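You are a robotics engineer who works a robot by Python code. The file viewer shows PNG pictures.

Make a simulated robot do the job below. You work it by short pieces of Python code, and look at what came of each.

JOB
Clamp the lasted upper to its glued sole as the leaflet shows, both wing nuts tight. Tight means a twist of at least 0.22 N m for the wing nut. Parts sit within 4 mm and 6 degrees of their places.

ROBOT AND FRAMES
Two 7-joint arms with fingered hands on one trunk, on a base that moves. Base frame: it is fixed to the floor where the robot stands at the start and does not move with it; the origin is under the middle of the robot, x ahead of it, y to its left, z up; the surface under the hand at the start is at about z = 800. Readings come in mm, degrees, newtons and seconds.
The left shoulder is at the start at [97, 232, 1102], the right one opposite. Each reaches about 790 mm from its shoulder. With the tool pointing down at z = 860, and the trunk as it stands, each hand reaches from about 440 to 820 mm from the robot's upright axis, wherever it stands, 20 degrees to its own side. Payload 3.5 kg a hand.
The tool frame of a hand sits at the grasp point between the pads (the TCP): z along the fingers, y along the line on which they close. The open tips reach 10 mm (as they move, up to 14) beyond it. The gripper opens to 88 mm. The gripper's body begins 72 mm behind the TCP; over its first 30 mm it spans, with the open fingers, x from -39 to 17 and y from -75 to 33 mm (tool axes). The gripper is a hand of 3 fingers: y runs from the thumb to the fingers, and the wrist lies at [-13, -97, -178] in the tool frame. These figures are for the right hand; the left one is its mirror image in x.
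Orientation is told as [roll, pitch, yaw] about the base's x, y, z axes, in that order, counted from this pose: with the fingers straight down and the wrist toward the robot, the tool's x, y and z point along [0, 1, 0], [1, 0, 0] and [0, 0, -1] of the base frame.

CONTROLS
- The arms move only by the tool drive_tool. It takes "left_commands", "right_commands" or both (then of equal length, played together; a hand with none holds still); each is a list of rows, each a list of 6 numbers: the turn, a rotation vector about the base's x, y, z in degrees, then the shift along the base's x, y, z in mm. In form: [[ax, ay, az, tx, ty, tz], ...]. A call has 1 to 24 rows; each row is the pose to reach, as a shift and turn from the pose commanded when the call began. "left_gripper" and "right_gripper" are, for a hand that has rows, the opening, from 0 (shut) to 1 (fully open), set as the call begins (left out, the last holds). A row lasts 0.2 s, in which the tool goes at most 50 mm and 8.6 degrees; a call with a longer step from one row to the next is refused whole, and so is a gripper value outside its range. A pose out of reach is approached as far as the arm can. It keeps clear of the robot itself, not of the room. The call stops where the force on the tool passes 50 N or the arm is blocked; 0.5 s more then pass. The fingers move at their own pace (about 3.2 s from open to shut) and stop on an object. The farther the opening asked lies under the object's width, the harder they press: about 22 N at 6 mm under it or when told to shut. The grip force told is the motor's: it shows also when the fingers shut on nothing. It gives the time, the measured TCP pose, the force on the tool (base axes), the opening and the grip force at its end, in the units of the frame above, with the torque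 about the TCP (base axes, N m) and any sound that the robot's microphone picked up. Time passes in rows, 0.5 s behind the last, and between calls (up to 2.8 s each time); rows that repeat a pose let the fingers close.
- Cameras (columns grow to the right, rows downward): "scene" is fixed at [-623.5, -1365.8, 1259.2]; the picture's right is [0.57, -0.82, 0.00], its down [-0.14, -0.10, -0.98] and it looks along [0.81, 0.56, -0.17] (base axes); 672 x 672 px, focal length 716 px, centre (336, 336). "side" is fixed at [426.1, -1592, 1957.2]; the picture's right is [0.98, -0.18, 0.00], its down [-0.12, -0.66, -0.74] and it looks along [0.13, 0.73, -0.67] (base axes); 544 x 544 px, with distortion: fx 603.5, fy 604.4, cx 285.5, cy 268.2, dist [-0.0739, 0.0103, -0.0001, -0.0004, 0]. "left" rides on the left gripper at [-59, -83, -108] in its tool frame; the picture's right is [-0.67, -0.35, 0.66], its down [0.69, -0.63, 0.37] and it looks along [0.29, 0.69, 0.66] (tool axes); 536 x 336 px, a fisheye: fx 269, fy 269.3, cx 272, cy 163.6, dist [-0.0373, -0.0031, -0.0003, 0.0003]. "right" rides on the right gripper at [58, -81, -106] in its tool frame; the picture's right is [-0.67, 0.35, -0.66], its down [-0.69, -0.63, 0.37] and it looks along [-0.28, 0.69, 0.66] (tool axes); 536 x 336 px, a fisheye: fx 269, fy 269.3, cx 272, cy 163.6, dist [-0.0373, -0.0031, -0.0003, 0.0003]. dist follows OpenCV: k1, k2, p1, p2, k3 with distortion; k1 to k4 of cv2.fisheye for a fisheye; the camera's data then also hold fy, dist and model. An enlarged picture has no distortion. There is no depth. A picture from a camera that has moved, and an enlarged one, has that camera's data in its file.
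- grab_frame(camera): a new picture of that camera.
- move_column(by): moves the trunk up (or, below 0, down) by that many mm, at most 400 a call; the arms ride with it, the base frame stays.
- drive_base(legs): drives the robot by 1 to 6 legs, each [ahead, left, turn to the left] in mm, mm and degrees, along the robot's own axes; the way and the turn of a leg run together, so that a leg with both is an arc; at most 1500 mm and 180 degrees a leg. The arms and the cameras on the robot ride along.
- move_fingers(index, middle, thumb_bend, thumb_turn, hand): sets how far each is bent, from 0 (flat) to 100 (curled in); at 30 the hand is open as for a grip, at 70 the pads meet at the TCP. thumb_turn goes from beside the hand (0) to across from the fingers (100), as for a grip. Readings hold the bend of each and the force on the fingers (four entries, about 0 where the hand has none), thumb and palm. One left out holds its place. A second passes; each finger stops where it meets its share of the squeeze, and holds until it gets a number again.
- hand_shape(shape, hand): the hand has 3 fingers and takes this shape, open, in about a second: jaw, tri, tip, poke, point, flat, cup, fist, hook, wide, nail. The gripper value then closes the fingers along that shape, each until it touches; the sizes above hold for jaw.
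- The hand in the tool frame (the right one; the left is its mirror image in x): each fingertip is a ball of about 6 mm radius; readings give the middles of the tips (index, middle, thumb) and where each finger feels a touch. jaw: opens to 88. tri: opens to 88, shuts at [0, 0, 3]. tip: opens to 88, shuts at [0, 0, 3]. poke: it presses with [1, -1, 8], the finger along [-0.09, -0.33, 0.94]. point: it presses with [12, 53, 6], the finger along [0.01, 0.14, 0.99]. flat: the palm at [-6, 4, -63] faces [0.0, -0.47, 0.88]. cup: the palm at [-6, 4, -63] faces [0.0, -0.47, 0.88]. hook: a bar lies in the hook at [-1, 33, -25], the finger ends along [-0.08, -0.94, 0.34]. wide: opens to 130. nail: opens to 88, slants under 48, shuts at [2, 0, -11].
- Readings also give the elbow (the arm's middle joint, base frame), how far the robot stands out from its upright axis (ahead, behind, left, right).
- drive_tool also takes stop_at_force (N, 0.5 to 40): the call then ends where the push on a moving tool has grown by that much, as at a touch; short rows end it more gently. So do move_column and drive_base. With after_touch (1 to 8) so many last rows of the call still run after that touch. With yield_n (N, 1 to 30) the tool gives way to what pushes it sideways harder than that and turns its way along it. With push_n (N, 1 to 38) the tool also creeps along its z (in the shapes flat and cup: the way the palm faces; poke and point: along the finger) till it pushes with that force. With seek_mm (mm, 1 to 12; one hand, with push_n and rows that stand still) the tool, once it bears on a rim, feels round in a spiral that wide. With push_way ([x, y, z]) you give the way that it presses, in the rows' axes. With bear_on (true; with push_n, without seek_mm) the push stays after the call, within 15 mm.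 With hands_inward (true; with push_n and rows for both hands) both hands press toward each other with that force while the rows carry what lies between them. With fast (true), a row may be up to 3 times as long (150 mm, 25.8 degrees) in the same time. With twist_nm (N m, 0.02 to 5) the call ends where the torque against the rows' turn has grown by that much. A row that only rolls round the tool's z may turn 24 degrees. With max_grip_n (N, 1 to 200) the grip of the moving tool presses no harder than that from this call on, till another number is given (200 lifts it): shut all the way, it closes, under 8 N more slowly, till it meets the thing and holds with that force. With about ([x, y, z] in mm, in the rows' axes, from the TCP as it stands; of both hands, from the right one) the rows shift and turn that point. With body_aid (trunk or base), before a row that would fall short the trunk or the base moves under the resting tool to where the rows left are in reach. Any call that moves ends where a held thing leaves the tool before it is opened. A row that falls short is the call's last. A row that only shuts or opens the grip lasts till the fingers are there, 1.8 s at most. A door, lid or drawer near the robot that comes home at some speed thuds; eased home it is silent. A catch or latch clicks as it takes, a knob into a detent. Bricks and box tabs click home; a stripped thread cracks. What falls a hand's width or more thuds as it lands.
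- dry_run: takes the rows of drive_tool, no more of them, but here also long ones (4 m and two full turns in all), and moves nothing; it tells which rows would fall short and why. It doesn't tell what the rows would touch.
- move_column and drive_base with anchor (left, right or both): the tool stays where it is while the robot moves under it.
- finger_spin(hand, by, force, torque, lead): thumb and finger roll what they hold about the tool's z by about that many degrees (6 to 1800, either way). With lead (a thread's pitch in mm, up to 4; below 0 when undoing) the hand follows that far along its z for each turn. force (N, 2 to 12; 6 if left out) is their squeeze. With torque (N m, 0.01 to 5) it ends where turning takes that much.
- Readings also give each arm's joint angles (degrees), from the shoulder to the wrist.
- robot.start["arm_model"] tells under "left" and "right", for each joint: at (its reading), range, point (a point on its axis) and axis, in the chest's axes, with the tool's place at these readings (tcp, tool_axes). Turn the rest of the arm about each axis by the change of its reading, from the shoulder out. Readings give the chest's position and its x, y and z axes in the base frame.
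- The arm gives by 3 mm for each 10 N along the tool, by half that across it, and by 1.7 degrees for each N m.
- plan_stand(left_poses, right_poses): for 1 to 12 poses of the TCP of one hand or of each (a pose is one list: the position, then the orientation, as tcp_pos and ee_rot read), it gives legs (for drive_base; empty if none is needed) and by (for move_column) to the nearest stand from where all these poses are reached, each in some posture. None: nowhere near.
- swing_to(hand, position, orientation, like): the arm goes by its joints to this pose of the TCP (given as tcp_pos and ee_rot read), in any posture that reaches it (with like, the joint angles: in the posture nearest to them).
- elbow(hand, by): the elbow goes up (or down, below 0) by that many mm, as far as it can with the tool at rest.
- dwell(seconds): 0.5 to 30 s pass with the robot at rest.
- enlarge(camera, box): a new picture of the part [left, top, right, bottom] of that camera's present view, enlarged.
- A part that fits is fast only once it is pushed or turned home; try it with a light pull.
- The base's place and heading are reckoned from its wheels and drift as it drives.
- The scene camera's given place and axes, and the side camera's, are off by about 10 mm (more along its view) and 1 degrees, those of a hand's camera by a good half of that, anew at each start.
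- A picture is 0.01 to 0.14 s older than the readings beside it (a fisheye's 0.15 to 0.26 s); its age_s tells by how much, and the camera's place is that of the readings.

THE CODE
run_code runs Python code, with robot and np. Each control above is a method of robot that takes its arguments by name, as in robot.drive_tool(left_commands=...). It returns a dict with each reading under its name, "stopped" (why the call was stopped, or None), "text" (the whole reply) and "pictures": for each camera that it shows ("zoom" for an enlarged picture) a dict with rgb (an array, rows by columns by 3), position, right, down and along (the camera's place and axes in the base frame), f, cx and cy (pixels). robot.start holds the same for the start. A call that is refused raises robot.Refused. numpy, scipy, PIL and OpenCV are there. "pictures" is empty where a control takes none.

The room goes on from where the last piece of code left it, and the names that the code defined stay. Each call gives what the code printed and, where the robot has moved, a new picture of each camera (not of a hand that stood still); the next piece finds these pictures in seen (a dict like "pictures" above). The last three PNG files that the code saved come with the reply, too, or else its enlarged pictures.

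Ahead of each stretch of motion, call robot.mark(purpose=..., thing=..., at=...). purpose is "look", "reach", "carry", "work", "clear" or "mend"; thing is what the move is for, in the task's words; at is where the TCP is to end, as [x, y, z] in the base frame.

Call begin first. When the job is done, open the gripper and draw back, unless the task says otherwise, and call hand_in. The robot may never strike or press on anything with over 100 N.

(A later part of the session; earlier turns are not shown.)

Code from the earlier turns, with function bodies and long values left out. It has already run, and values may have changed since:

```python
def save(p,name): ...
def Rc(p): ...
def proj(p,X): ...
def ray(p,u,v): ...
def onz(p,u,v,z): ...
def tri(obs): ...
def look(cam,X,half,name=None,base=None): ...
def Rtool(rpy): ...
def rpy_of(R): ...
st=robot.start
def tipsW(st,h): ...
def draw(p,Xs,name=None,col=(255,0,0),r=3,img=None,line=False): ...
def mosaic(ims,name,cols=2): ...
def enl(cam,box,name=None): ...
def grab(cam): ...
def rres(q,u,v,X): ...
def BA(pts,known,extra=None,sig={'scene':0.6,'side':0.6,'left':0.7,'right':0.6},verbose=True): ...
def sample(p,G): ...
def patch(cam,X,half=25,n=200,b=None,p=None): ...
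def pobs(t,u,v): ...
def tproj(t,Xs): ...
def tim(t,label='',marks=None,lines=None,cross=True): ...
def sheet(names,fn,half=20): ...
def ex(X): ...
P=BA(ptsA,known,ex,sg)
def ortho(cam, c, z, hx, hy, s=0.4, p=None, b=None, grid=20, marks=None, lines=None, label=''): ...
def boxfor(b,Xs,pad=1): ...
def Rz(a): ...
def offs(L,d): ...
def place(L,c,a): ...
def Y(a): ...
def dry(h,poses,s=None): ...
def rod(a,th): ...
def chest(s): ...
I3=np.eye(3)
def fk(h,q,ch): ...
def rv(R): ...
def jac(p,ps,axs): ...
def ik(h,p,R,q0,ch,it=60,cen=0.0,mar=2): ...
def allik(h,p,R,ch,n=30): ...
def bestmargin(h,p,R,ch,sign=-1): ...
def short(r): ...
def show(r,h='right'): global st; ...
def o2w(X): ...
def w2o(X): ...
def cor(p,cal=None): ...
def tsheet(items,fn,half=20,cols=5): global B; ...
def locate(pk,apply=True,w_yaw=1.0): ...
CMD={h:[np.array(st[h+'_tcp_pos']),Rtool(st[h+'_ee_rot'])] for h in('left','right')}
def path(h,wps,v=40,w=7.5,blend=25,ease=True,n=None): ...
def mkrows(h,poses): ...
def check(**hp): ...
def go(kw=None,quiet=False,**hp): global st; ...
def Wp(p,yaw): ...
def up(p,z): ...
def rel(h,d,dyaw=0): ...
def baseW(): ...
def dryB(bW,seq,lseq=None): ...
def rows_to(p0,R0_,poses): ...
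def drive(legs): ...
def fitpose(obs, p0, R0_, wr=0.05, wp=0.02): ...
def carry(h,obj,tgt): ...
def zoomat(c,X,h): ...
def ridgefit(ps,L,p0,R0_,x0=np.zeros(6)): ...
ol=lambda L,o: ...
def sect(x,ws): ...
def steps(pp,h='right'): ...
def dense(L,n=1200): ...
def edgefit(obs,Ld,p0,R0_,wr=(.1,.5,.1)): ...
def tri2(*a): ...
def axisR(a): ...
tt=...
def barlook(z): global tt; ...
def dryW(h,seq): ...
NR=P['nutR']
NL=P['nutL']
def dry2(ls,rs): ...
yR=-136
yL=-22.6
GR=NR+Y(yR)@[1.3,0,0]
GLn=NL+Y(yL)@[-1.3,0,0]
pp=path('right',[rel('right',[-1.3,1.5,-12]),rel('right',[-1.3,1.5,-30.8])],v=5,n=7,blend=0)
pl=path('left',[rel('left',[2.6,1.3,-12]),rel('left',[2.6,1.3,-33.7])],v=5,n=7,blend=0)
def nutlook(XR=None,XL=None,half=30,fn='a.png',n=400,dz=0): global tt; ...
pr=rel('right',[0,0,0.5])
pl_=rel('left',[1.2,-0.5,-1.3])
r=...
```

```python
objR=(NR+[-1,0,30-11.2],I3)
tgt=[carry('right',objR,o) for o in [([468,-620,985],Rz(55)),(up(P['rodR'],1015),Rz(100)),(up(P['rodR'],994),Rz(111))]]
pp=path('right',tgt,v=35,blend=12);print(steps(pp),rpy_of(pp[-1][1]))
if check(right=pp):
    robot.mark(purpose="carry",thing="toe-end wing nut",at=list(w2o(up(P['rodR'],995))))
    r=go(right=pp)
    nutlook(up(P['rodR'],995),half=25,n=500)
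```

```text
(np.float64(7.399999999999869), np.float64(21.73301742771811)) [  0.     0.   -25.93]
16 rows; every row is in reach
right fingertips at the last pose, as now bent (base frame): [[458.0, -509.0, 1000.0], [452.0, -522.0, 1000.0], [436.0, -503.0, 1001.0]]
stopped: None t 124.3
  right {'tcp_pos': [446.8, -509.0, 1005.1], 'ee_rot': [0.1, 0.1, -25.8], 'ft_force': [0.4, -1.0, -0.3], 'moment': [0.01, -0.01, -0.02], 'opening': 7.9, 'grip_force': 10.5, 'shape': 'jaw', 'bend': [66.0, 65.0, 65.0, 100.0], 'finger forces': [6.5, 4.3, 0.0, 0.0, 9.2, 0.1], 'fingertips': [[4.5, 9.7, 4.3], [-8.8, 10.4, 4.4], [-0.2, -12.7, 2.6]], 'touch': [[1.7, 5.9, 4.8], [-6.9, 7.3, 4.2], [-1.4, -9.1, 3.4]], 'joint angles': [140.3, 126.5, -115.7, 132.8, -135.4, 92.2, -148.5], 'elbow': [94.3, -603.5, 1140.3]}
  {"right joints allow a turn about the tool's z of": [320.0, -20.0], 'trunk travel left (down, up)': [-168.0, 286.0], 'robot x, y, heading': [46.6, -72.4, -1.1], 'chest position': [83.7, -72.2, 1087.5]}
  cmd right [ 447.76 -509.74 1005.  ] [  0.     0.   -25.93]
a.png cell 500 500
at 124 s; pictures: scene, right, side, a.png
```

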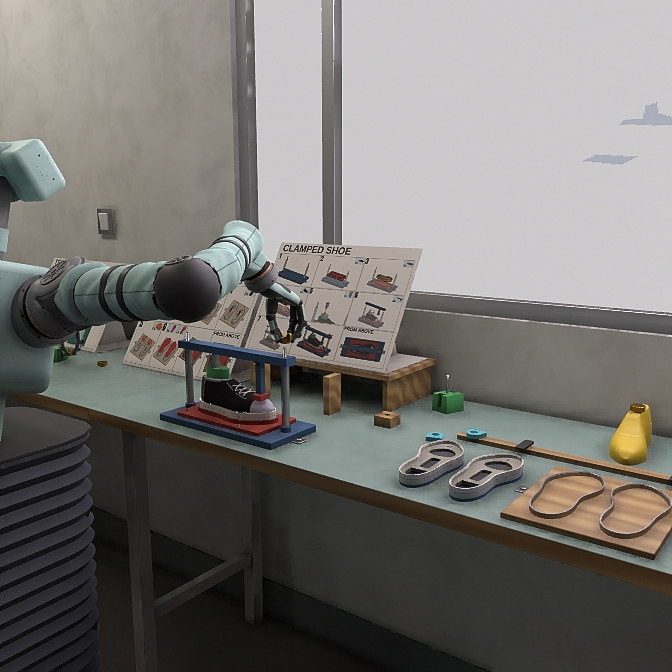

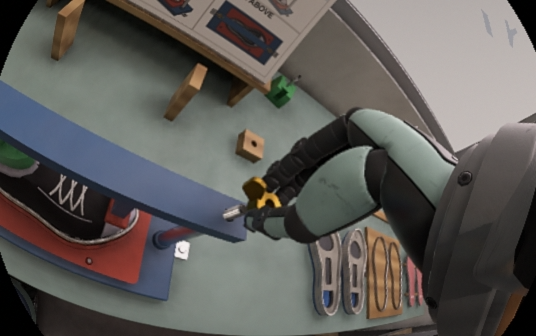

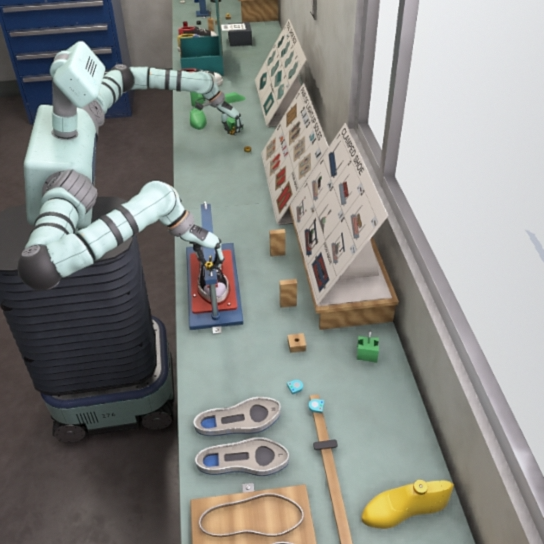

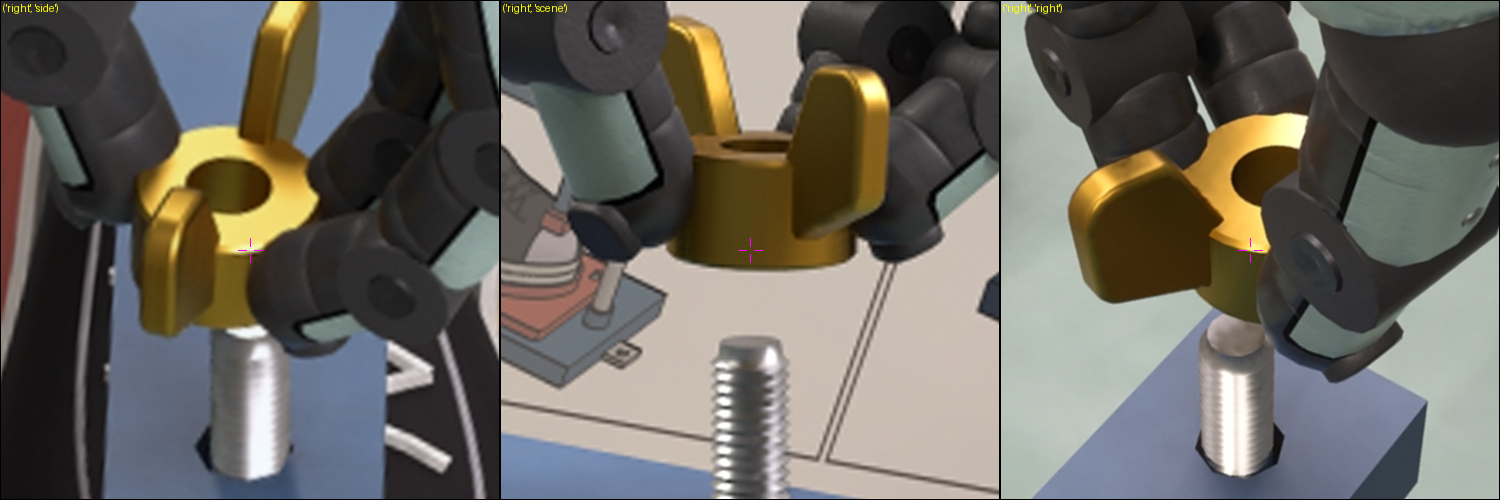

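```python
N,e=tri2((tt['right','side'],(229,186)),(tt['right','scene'],(262,146)));print(N,e,N-P['rodR'])
r=go(right=path('right',[carry('right',(N,I3),(P['rodR']+[0,0,11+1.5],I3))],v=5))
nutlook(up(P['rodR'],992),half=25,n=500)
```

```text
[ 451.97 -505.76 1006.33] [0.0, 0.0] [-2.14 -3.19 20.51]
stopped: None t 125.2
  right {'tcp_pos': [448.8, -505.4, 996.4], 'ee_rot': [0.1, 0.2, -25.9], 'ft_force': [-0.6, -0.2, -0.8], 'moment': [0.01, 0.0, 0.0], 'opening': 7.9, 'grip_force': 9.8, 'shape': 'jaw', 'bend': [66.0, 65.0, 65.0, 100.0], 'finger forces': [6.5, 4.3, 0.0, 0.0, 9.2, 0.0], 'fingertips': [[4.5, 9.7, 4.3], [-8.8, 10.4, 4.4], [-0.2, -12.7, 2.6]], 'touch': [[3.0, 6.2, 3.8], [-8.7, 6.5, 4.1], [-1.3, -9.2, 3.4]], 'joint angles': [139.6, 125.8, -117.1, 133.2, -136.0, 90.4, -146.2], 'elbow': [97.0, -601.2, 1144.8]}
  {"right joints allow a turn about the tool's z of": [320.0, -20.0], 'trunk travel left (down, up)': [-168.0, 286.0], 'robot x, y, heading': [46.6, -72.4, -1.1], 'chest position': [83.7, -72.3, 1087.5]}
  cmd right [ 449.95 -506.59  997.  ] [  0.     0.   -25.93]
a.png cell 500 500
at 125 s; pictures: scene, right, side, a.png
```

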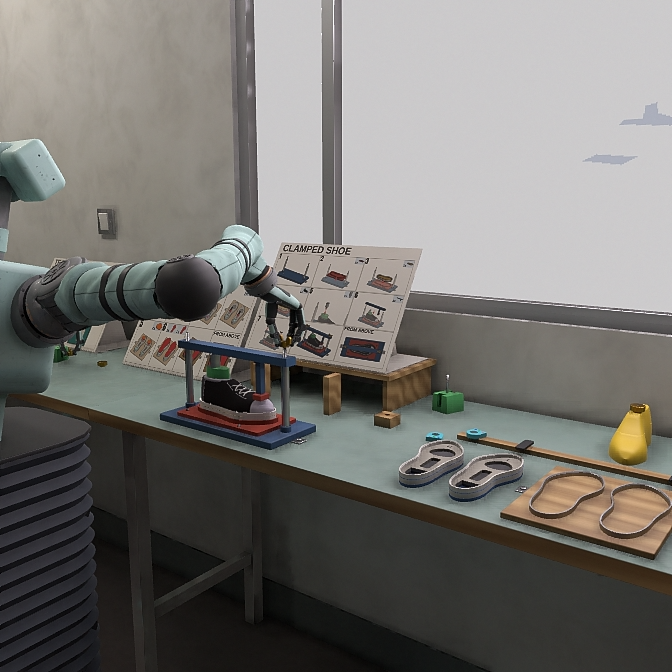

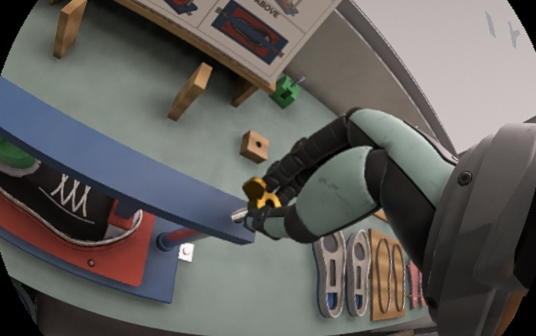

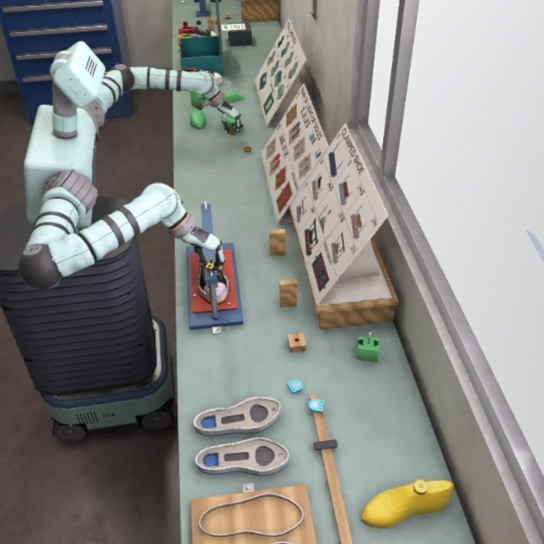

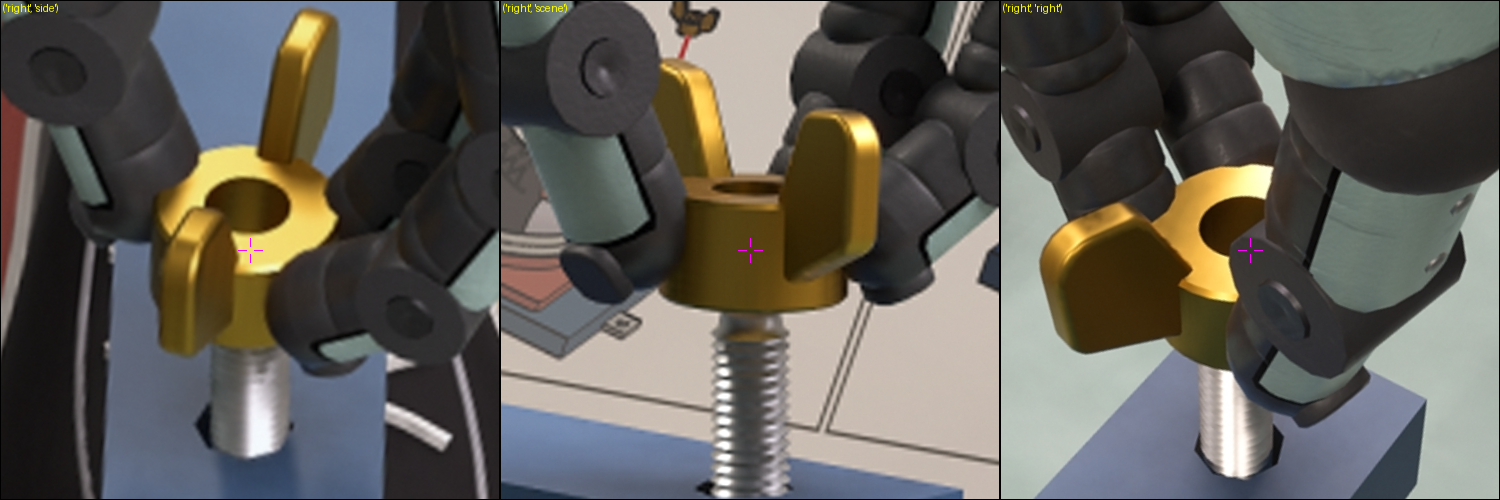

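```python
c0=CMD['right'][0].copy()
r=go({'stop_at_force':3},right=[rel('right',[0.2,0.5,-z]) for z in(1,2,3,4,5,6,7)])
nutlook(up(P['rodR'],992),half=25,n=500)
```

```text
stopped: None t 126.9
  right {'tcp_pos': [450.3, -506.0, 990.3], 'ee_rot': [0.1, 0.2, -25.9], 'ft_force': [-0.1, 0.6, -0.6], 'moment': [0.02, -0.01, 0.02], 'opening': 7.8, 'grip_force': 10.2, 'shape': 'jaw', 'bend': [66.0, 66.0, 65.0, 100.0], 'finger forces': [6.2, 4.3, 0.1, 0.1, 9.8, 0.0], 'fingertips': [[5.1, 9.5, 3.9], [-8.8, 10.4, 4.4], [-0.2, -12.7, 2.6]], 'touch': [[3.0, 6.1, 4.2], [-7.5, 7.2, 4.0], [-0.3, -9.7, 2.5]], 'joint angles': [139.0, 125.6, -118.0, 133.3, -136.4, 88.9, -144.9], 'elbow': [97.0, -601.2, 1144.8]}
  {"right joints allow a turn about the tool's z of": [320.0, -20.0], 'trunk travel left (down, up)': [-168.0, 286.0], 'robot x, y, heading': [46.6, -72.4, -1.1], 'chest position': [83.6, -72.2, 1087.5]}
  cmd right [ 450.15 -506.09  990.  ] [  0.     0.   -25.93]
a.png cell 500 500
at 127 s; pictures: scene, right, side, a.png
```

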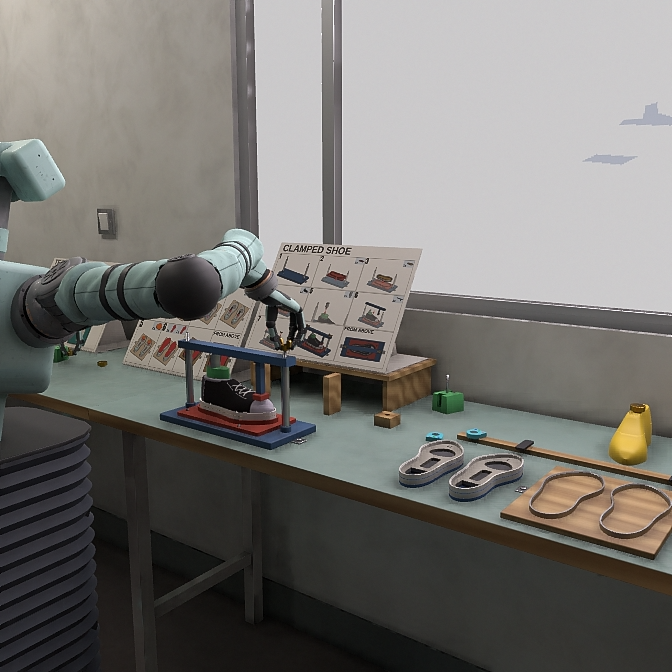

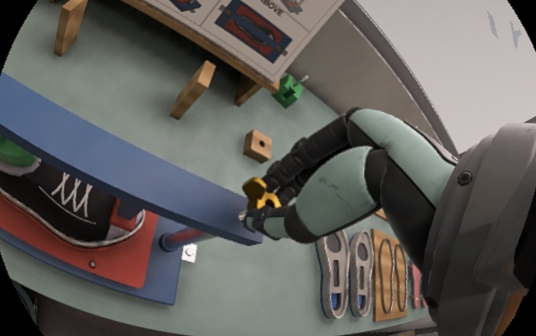

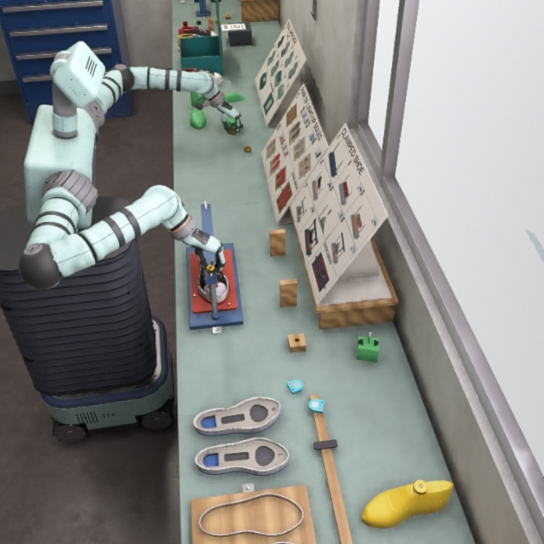

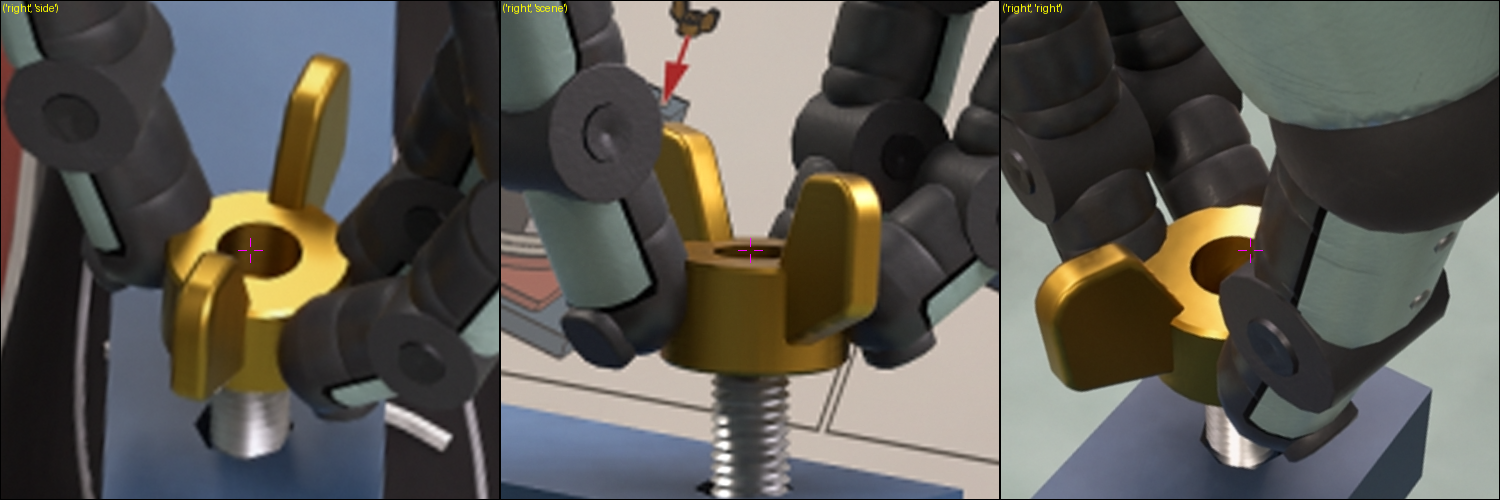

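```python
r=go({'stop_at_force':3},right=[rel('right',[-0.6,0,-z]) for z in(1,2,3,4,5,6)])
nutlook(up(P['rodR'],985),half=25,n=500)
```

```text
stopped: None t 128.2
  right {'tcp_pos': [449.3, -505.6, 983.6], 'ee_rot': [0.1, 0.2, -25.9], 'ft_force': [0.2, -1.1, -0.1], 'moment': [-0.01, -0.04, 0.02], 'opening': 7.8, 'grip_force': 9.8, 'shape': 'jaw', 'bend': [66.0, 66.0, 65.0, 100.0], 'finger forces': [6.6, 4.3, 0.0, 0.0, 9.3, 0.0], 'fingertips': [[5.1, 9.5, 3.9], [-8.8, 10.4, 4.4], [-0.2, -12.7, 2.6]], 'touch': [[2.8, 5.9, 4.1], [-8.0, 7.4, 3.4], [-1.4, -9.4, 4.1]], 'joint angles': [138.3, 125.8, -118.6, 133.9, -137.0, 87.8, -143.9], 'elbow': [98.7, -600.9, 1147.0]}
  {"right joints allow a turn about the tool's z of": [320.0, -20.0], 'trunk travel left (down, up)': [-168.0, 286.0], 'robot x, y, heading': [46.6, -72.4, -1.1], 'chest position': [83.7, -72.3, 1087.5]}
  cmd right [ 449.55 -506.09  984.  ] [  0.     0.   -25.93]
a.png cell 500 500
at 128 s; pictures: scene, right, side, a.png
```

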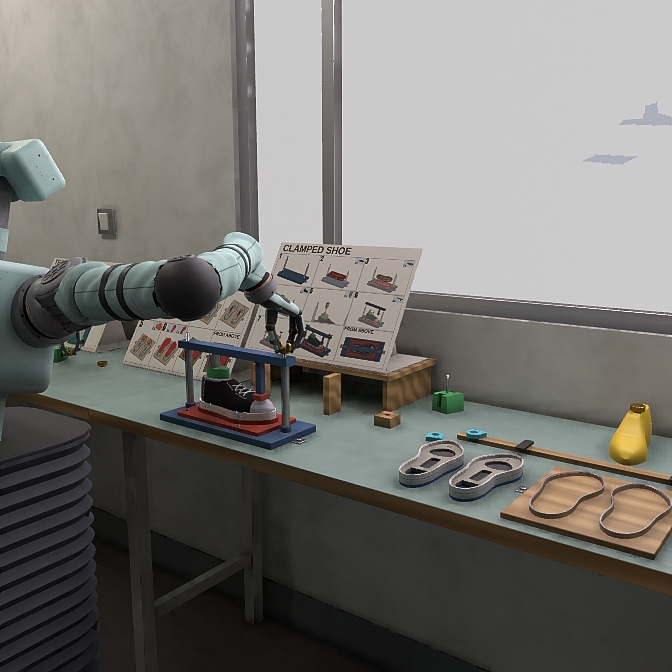

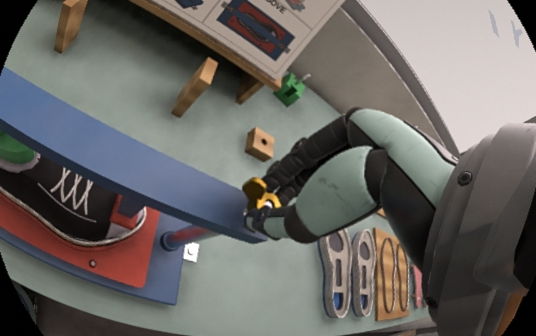

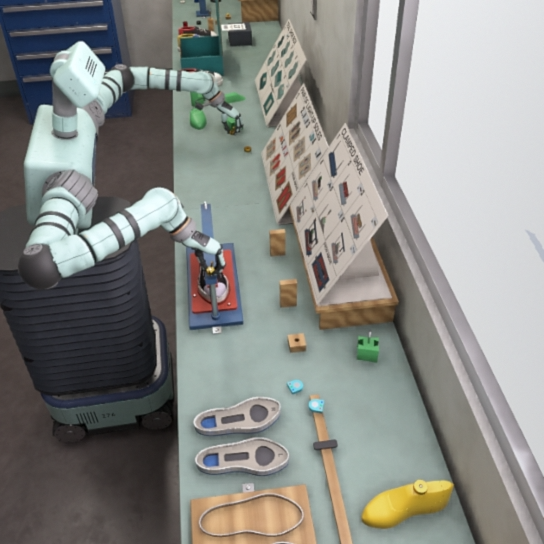

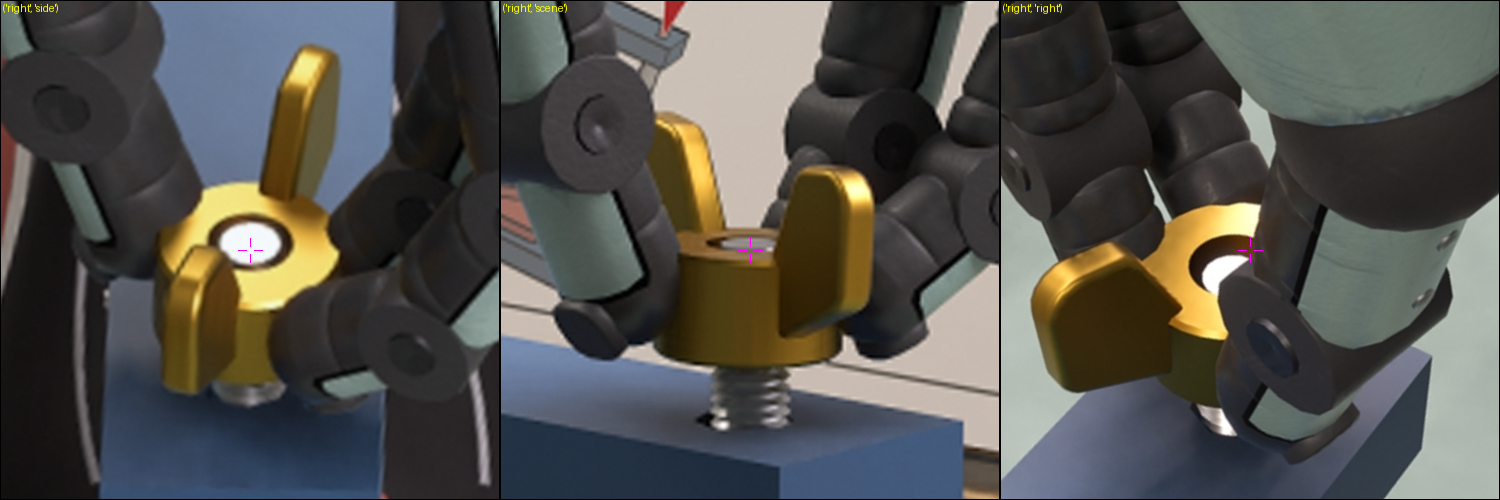

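```python
r=go({'stop_at_force':3},right=[rel('right',[0,0,-z]) for z in(1,2,3,4,5,6,7,8)])
nutlook(up(P['rodR'],980),half=25,n=500)
```

```text
stopped: stopped in row 4 (right hand): the force on the tool changed by as much as was asked; the commanded pose now lies on the row's line, as far along as the tool got t 129.6
  right {'tcp_pos': [449.1, -506.6, 981.7], 'ee_rot': [0.1, 0.1, -25.9], 'ft_force': [-0.3, -0.7, 2.3], 'moment': [-0.02, 0.02, -0.02], 'opening': 7.4, 'grip_force': 10.3, 'shape': 'jaw', 'bend': [66.0, 66.0, 65.0, 100.0], 'finger forces': [6.3, 4.5, 0.0, 0.1, 9.9, 0.1], 'fingertips': [[5.1, 9.5, 3.9], [-8.8, 10.4, 4.4], [-0.2, -12.7, 2.6]], 'touch': [[3.4, 6.4, 4.3], [-7.7, 7.1, 4.0], [-0.8, -10.0, 3.0]], 'joint angles': [138.0, 125.7, -118.9, 133.9, -137.1, 87.3, -143.4], 'elbow': [97.8, -602.3, 1144.5]}
  {"right joints allow a turn about the tool's z of": [320.0, -20.0], 'trunk travel left (down, up)': [-168.0, 286.0], 'robot x, y, heading': [46.6, -72.4, -1.1], 'chest position': [83.3, -72.1, 1087.6], 'stopped in row 4 (right hand)': "the force on the tool changed by as much as was asked; the commanded pose now lies on the row's line, as far along as the tool got"}
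  cmd right [ 449.1 -506.6  981.7] [  0.     0.   -25.93]
a.png cell 500 500
at 130 s; pictures: scene, side, a.png
```

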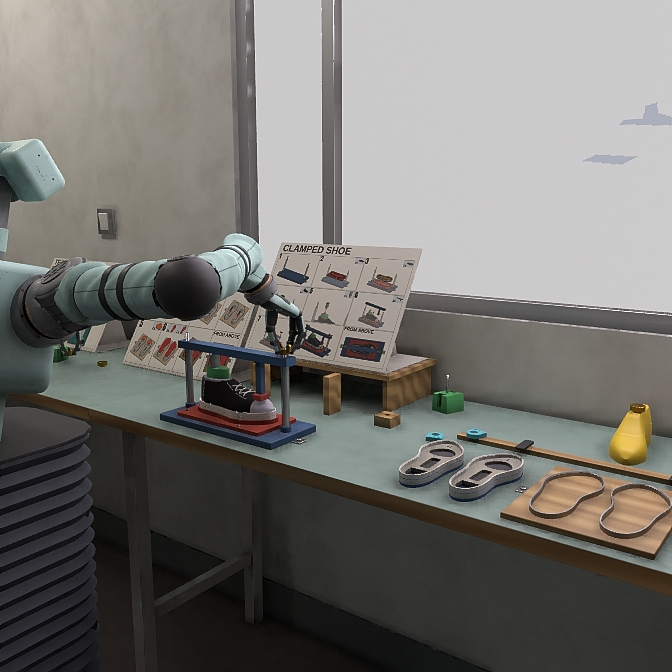

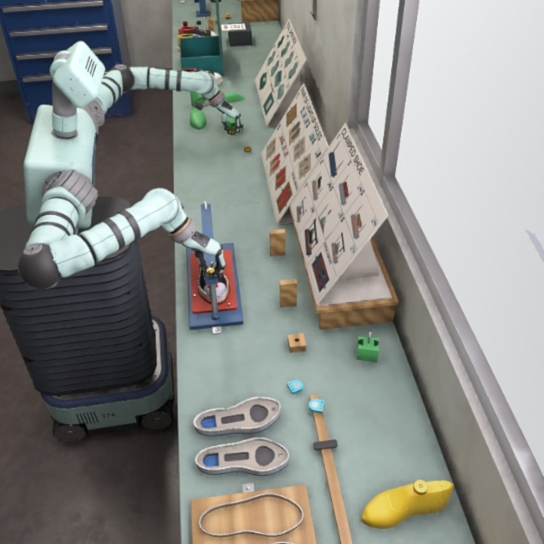

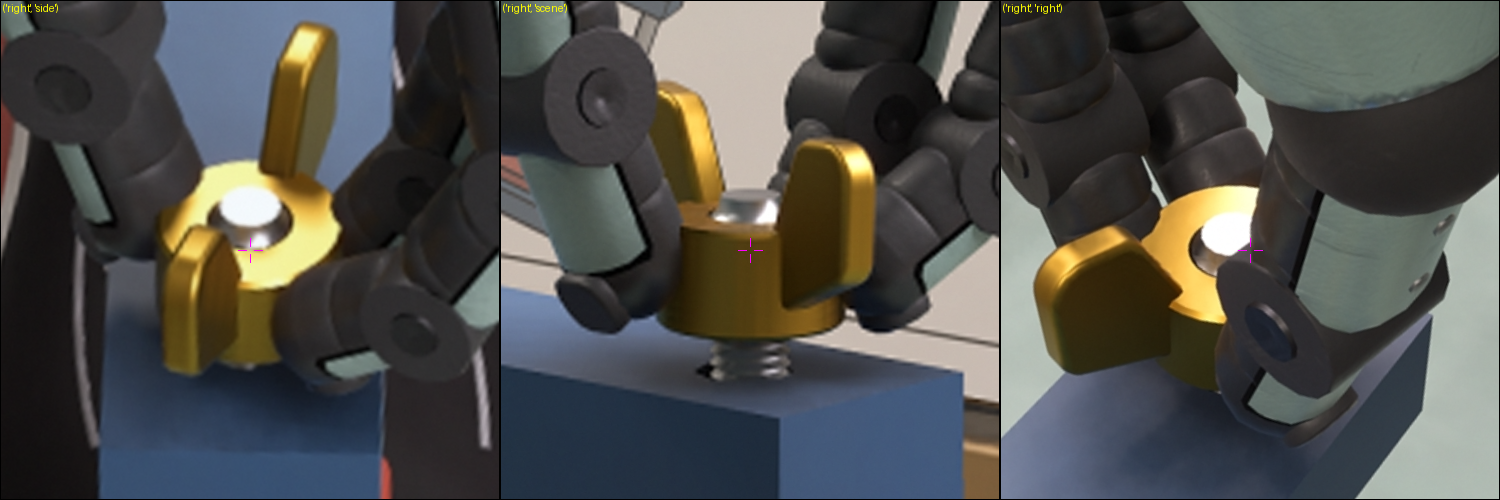

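```python
NC={'right':np.array([-2.4,-0.5,0]),'left':np.array([2.4,-0.3,0])}
def turn(h,deg,step=22,dz=0,dry=False,quiet=False,**kw):
    n=int(np.ceil(abs(deg)/step));ab=CMD[h][1]@NC[h]
    rows=[[0.,0.,float(deg*(i+1)/n),0.,0.,float(dz*(i+1)/n)] for i in range(n)]
    if dry: return robot.dry_run(**{h+'_commands':rows})['text'][:200]
    r=robot.drive_tool(**{h+'_commands':rows},about=[float(a) for a in ab],**kw)
    c=CMD[h][0]+ab
    if r['stopped']:
        d=(r[h+'_ee_rot'][2]-rpy_of(CMD[h][1])[2]);R=Rz(d)@CMD[h][1]
    else: R=Rz(deg)@CMD[h][1]
    CMD[h]=[c-R@NC[h]+[0,0,dz],R]
    if 'push_n' in kw or r['stopped']: CMD[h][0][2]=r[h+'_tcp_pos'][2]
    show(r,h);print('  cmd',CMD[h][0],rpy_of(CMD[h][1]))
    return r
d=turn('right',-315,dry=True);print(d)
if 'short' not in d:
    robot.mark(purpose="work",thing="toe-end wing nut",at=list(CMD['right'][0]-[0,0,5]))
    r=turn('right',-315,step=20,push_n=2.5,twist_nm=0.15)
    nutlook(up(P['rodR'],980),half=25,n=500)
```

```text
every row is in reach
right fingertips at the last pose, as now bent (base frame): [[456.0, -498.0, 977.0], [461.0, -511.0, 977.0], [437.0, -510.0, 978.0]]
stopped: None t 133.3
  right {'tcp_pos': [446.4, -505.3, 979.7], 'ee_rot': [0.5, 0.2, 18.6], 'ft_force': [-0.2, -0.8, 0.8], 'moment': [-0.03, 0.0, 0.01], 'opening': 8.5, 'grip_force': 9.7, 'shape': 'jaw', 'bend': [67.0, 65.0, 64.0, 100.0], 'finger forces': [7.2, 5.2, 0.0, 0.1, 9.8, 0.0], 'fingertips': [[4.8, 9.0, 3.4], [-9.4, 10.7, 4.0], [-0.2, -12.7, 2.6]], 'touch': [[3.1, 6.4, 3.4], [-7.6, 8.2, 3.5], [-1.1, -9.4, 3.3]], 'joint angles': [65.3, 129.8, -63.1, 122.1, -67.2, 42.7, 154.5], 'elbow': [81.4, -570.0, 1234.5]}
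  {"right joints allow a turn about the tool's z of": [10.0, -340.0], 'trunk travel left (down, up)': [-168.0, 286.0], 'robot x, y, heading': [46.6, -72.4, -1.1], 'chest position': [83.4, -72.7, 1087.5]}
  cmd [ 447.29 -506.11  979.7 ] [ 0.    0.   19.07]
a.png cell 500 500
at 133 s; pictures: scene, right, side, a.png
```

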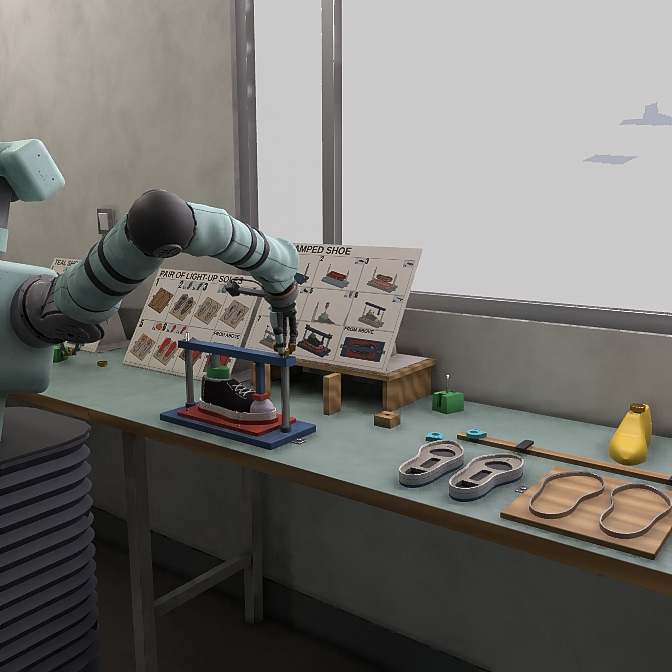

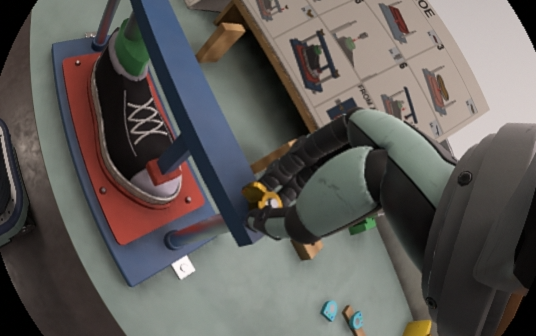

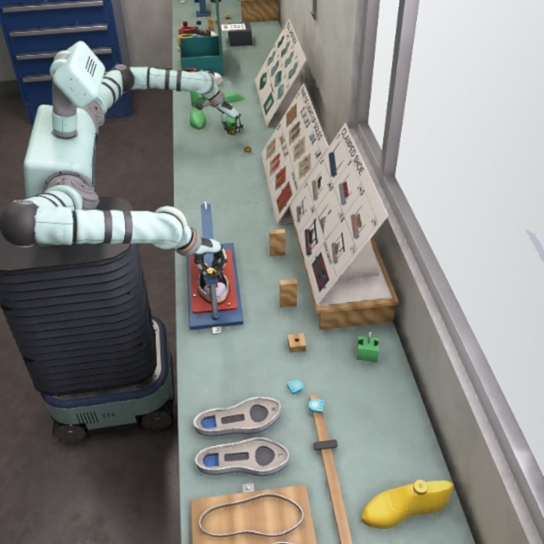

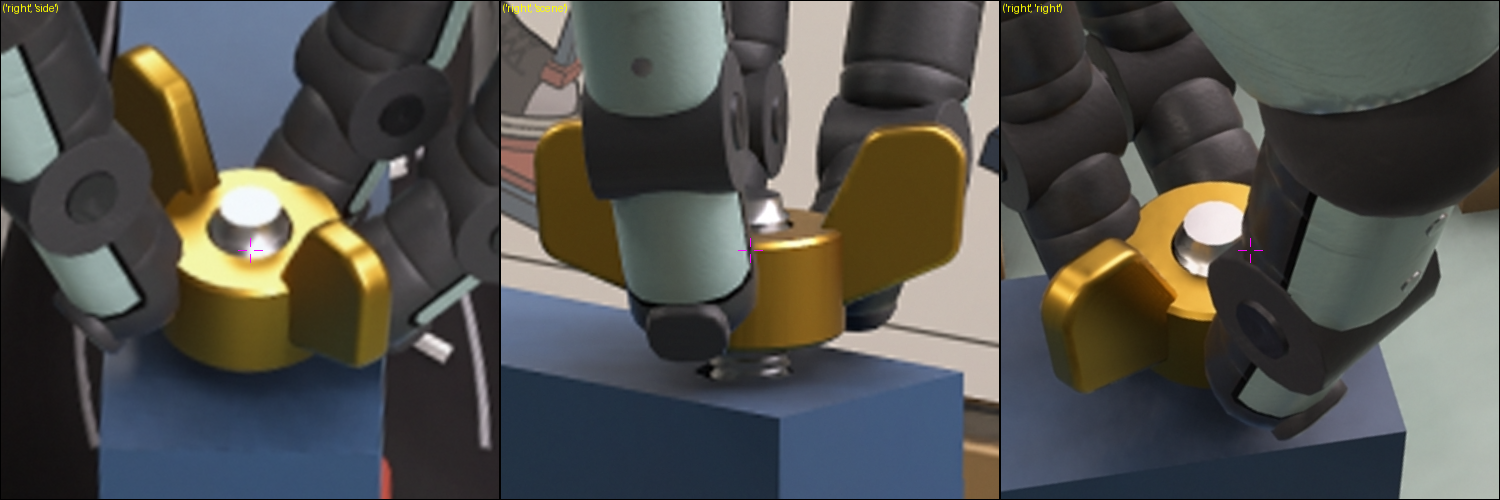

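```python
objL=(NL+[0,0,30-11.2],I3)
tgt=[carry('left',objL,o) for o in [([590,330,930],Rz(2)),([500,-80,1025],Rz(10)),(up(P['rodL'],1018),Rz(13)),(up(P['rodL'],994),Rz(13))]]
pl=path('left',tgt,v=42,blend=14);print(steps(pl,'left'),rpy_of(pl[-1][1]))
if check(left=pl+[carry('left',objL,(up(P['rodL'],965)-[0,6,0],Rz(13)))]):
    robot.mark(purpose="carry",thing="heel-end wing nut",at=list(w2o(up(P['rodL'],982))))
    r=go(left=pl)
    nutlook(None,up(P['rodL'],995),half=25,n=500)
```

```text
(np.float64(0.8024282274928359), np.float64(40.34256389556503)) [  0.     0.   -10.53]
20 rows; every row is in reach
left fingertips at the last pose, as now bent (base frame): [[475.0, -244.0, 971.0], [479.0, -231.0, 971.0], [454.0, -236.0, 971.0]]
stopped: None t 138.2
  left {'tcp_pos': [466.5, -230.2, 1003.8], 'ee_rot': [0.0, 0.1, -10.6], 'ft_force': [0.0, -0.2, -0.4], 'moment': [0.04, 0.0, -0.02], 'opening': 10.3, 'grip_force': 10.7, 'shape': 'jaw', 'bend': [66.0, 65.0, 64.0, 100.0], 'finger forces': [6.6, 3.4, 0.0, 0.1, 9.1, 0.0], 'fingertips': [[-4.7, 9.5, 3.3], [9.2, 10.8, 3.2], [-0.8, -12.8, 1.3]], 'touch': [[-2.7, 6.9, 3.8], [8.2, 7.0, 2.7], [0.9, -9.2, 1.0]], 'joint angles': [119.4, 17.9, -73.0, 98.1, 105.7, -112.2, 133.2], 'elbow': [425.3, 83.5, 1188.0]}
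  {"left joints allow a turn about the tool's z of": [150.0, -30.0], 'trunk travel left (down, up)': [-168.0, 286.0], 'robot x, y, heading': [46.6, -72.4, -1.1], 'chest position': [82.8, -74.6, 1088.0]}
  cmd left [ 468.68 -234.49 1000.32] [  0.     0.   -10.53]
a.png cell 500 500
at 138 s; pictures: scene, left, side, a.png
```

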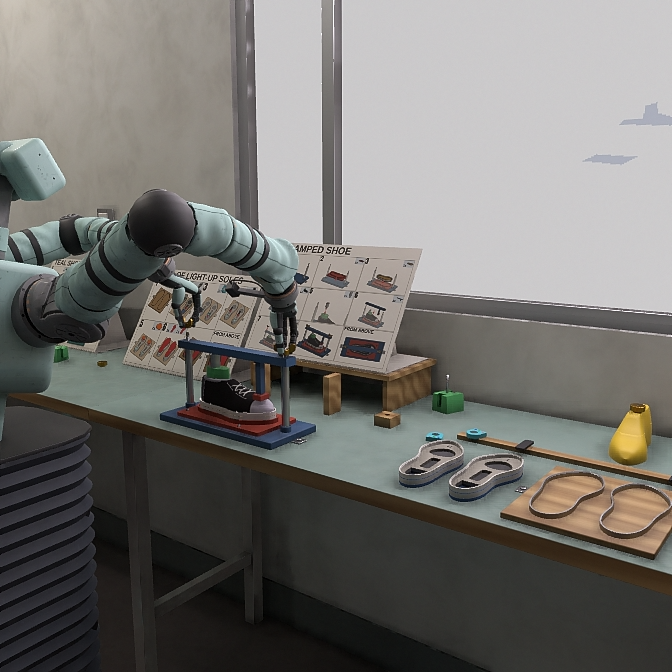

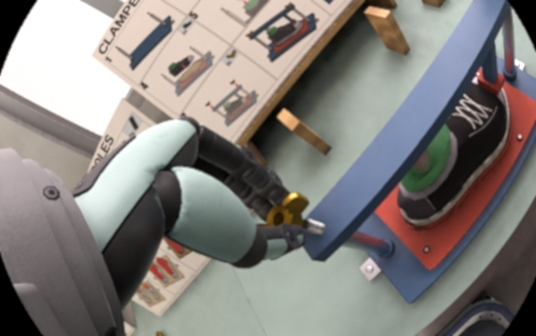

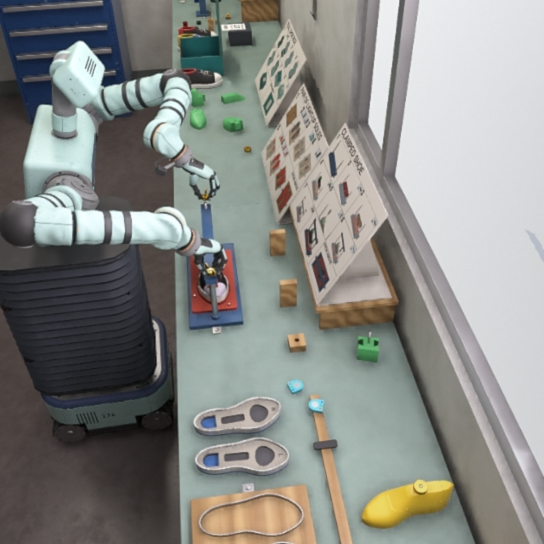

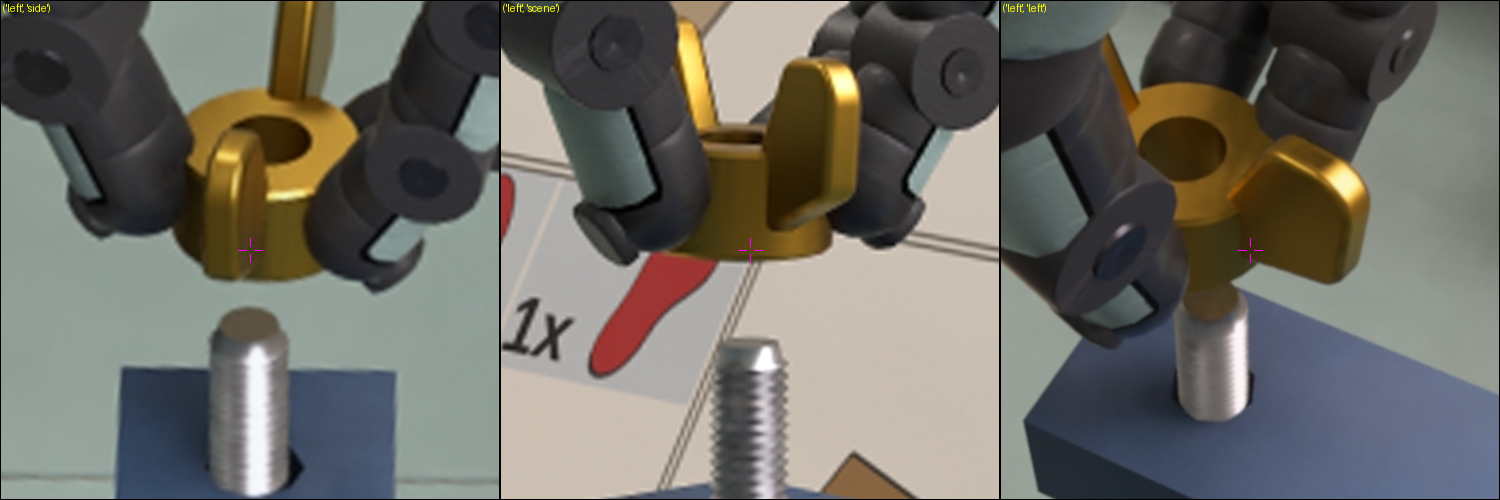

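```python
N,e=tri2((tt['left','side'],(267,139)),(tt['left','scene'],(237,138)));RLt,e2=tri2((tt['left','side'],(249,324)),(tt['left','scene'],(249,342)));print(N,e,N-RLt,RLt)
r=go(left=path('left',[carry('left',(N,I3),(RLt+[0,0,11+1.0],I3))],v=5))
nutlook(None,up(P['rodL'],992),half=25,n=500)
```

```text
[ 468.39 -223.22 1005.73] [0.1, 0.1] [ 1.9   3.71 20.03] [ 466.49 -226.92  985.7 ]
stopped: None t 139.0
  left {'tcp_pos': [465.3, -235.9, 996.9], 'ee_rot': [0.0, 0.1, -10.5], 'ft_force': [-0.1, 0.2, -0.4], 'moment': [0.02, 0.01, 0.0], 'opening': 10.3, 'grip_force': 10.4, 'shape': 'jaw', 'bend': [66.0, 65.0, 64.0, 100.0], 'finger forces': [6.3, 3.4, 0.1, 0.0, 8.8, 0.1], 'fingertips': [[-4.7, 9.5, 3.3], [9.2, 10.8, 3.2], [-0.8, -12.8, 1.3]], 'touch': [[-2.6, 6.9, 2.9], [8.0, 7.2, 3.6], [0.6, -9.5, 2.1]], 'joint angles': [119.0, 16.9, -73.6, 97.8, 104.8, -111.8, 133.7], 'elbow': [428.6, 81.3, 1184.5]}
  {"left joints allow a turn about the tool's z of": [150.0, -30.0], 'trunk travel left (down, up)': [-168.0, 286.0], 'robot x, y, heading': [46.6, -72.4, -1.1], 'chest position': [82.7, -74.6, 1088.0]}
  cmd left [ 466.72 -238.16  992.29] [  0.     0.   -10.53]
a.png cell 500 500
at 139 s; pictures: scene, left, side, a.png
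```

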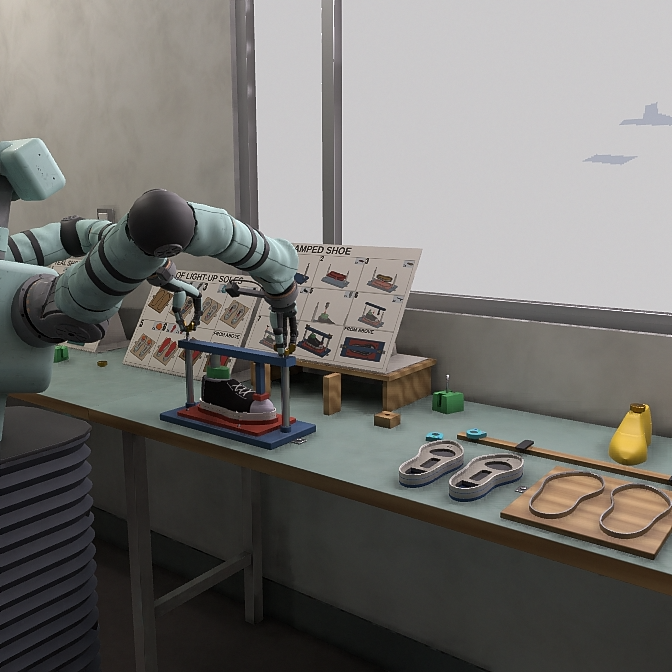

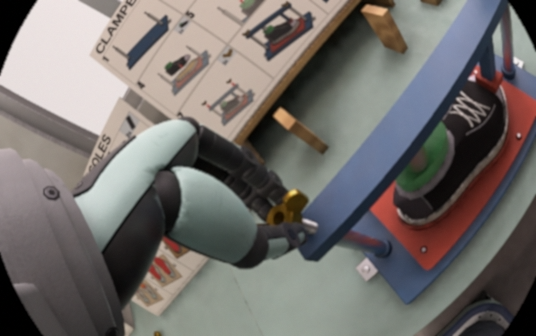

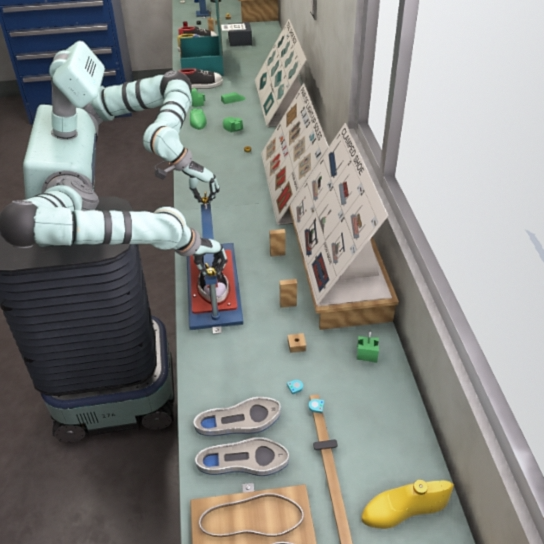

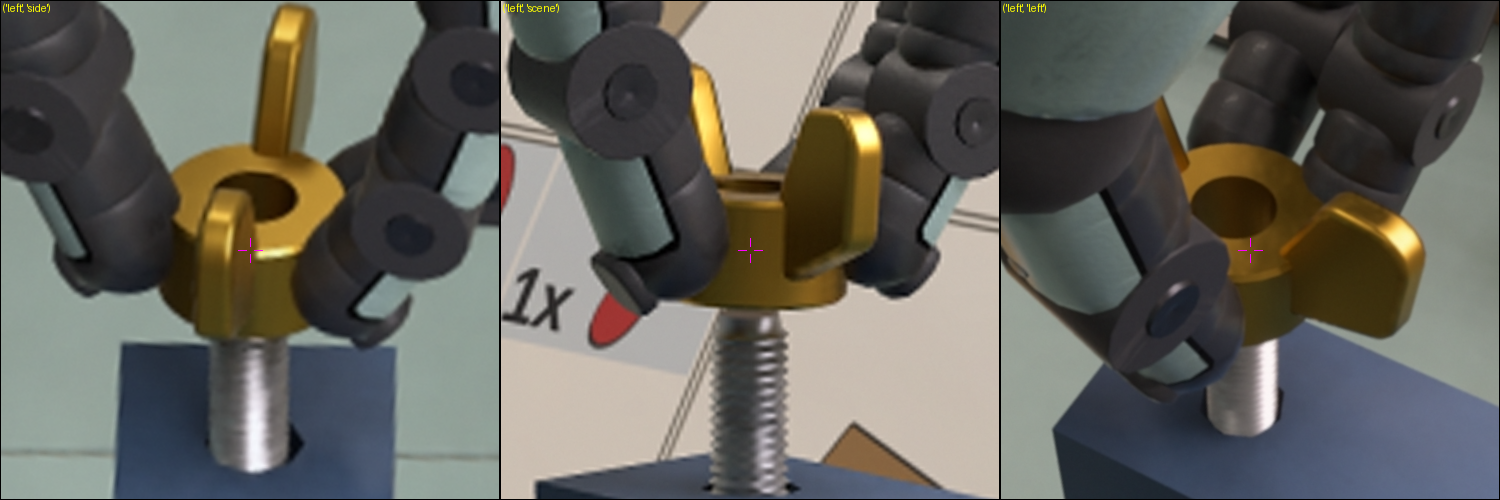

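```python
z0=st['left_tcp_pos'][2];c0=CMD['left'][0].copy()
r=go({'stop_at_force':3},left=[rel('left',[-0.5,0,-z]) for z in(1.5,3.5,7,11,13,14.5,15.5,16.5,17.5)])
print('sank',z0-st['left_tcp_pos'][2])
nutlook(None,up(P['rodL'],980),half=25,n=500,fn='a.png')
d=turn('left',-125,dry=True);print(d)
if z0-st['left_tcp_pos'][2]>12 and 'short' not in d:
    robot.mark(purpose="work",thing="heel-end wing nut",at=list(CMD['left'][0]-[0,0,5]))
    r=turn('left',-125,step=20,push_n=2.5,twist_nm=0.15)
    nutlook(None,up(P['rodL'],980),half=25,n=500,fn='b.png')
```

```text
stopped: stopped in row 9 (left hand): the force on the tool changed by as much as was asked; the commanded pose now lies on the row's line, as far along as the tool got t 141.3
  left {'tcp_pos': [464.5, -233.8, 982.3], 'ee_rot': [0.0, 0.1, -10.5], 'ft_force': [-0.3, 1.7, -0.6], 'moment': [-0.02, -0.03, -0.05], 'opening': 10.2, 'grip_force': 10.4, 'shape': 'jaw', 'bend': [66.0, 66.0, 64.0, 100.0], 'finger forces': [5.3, 3.5, 0.0, 0.0, 9.2, 0.0], 'fingertips': [[-4.7, 9.5, 3.3], [9.2, 10.8, 3.2], [0.4, -12.9, 1.4]], 'touch': [[-3.4, 6.6, 3.1], [8.0, 6.9, 3.2], [1.1, -9.4, 2.0]], 'joint angles': [117.7, 16.4, -74.8, 98.4, 102.8, -110.9, 134.2], 'elbow': [429.7, 77.0, 1176.6]}
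  {"left joints allow a turn about the tool's z of": [160.0, -30.0], 'trunk travel left (down, up)': [-169.0, 285.0], 'robot x, y, heading': [46.6, -72.4, -1.1], 'chest position': [82.4, -74.4, 1088.0], 'stopped in row 9 (left hand)': "the force on the tool changed by as much as was asked; the commanded pose now lies on the row's line, as far along as the tool got"}
  cmd left [ 464.5 -233.8  982.3] [  0.     0.   -10.53]
sank 14.600000000000023
a.png cell 500 500
every row is in reach
left fingertips at the last pose, as now bent (base frame): [[454.0, -239.0, 978.0], [463.0, -249.0, 978.0], [473.0, -226.0, 979.0]]
stopped: None t 143.2
  left {'tcp_pos': [463.8, -231.0, 980.6], 'ee_rot': [0.3, -0.5, -135.8], 'ft_force': [0.3, 1.6, 2.1], 'moment': [0.0, -0.01, 0.01], 'opening': 10.1, 'grip_force': 10.2, 'shape': 'jaw', 'bend': [67.0, 67.0, 64.0, 100.0], 'finger forces': [5.6, 3.2, 0.0, 0.1, 10.2, 0.0], 'fingertips': [[-4.7, 9.5, 3.3], [9.1, 9.6, 3.4], [-0.6, -12.7, 3.1]], 'touch': [[-3.1, 6.9, 2.5], [8.2, 5.0, 2.7], [-0.3, -9.8, 3.7]], 'joint angles': [96.4, 10.4, -48.3, 69.6, 140.1, -109.8, -20.2], 'elbow': [438.4, 83.4, 1068.0]}
  {"left joints allow a turn about the tool's z of": [30.0, -150.0], 'trunk travel left (down, up)': [-169.0, 285.0], 'robot x, y, heading': [46.6, -72.4, -1.1], 'chest position': [82.8, -74.2, 1088.0]}
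  cmd [ 462.75 -229.88  980.6 ] [   0.      0.   -135.53]
b.png cell 500 500
at 143 s; pictures: scene, left, side, a.png, b.png
```

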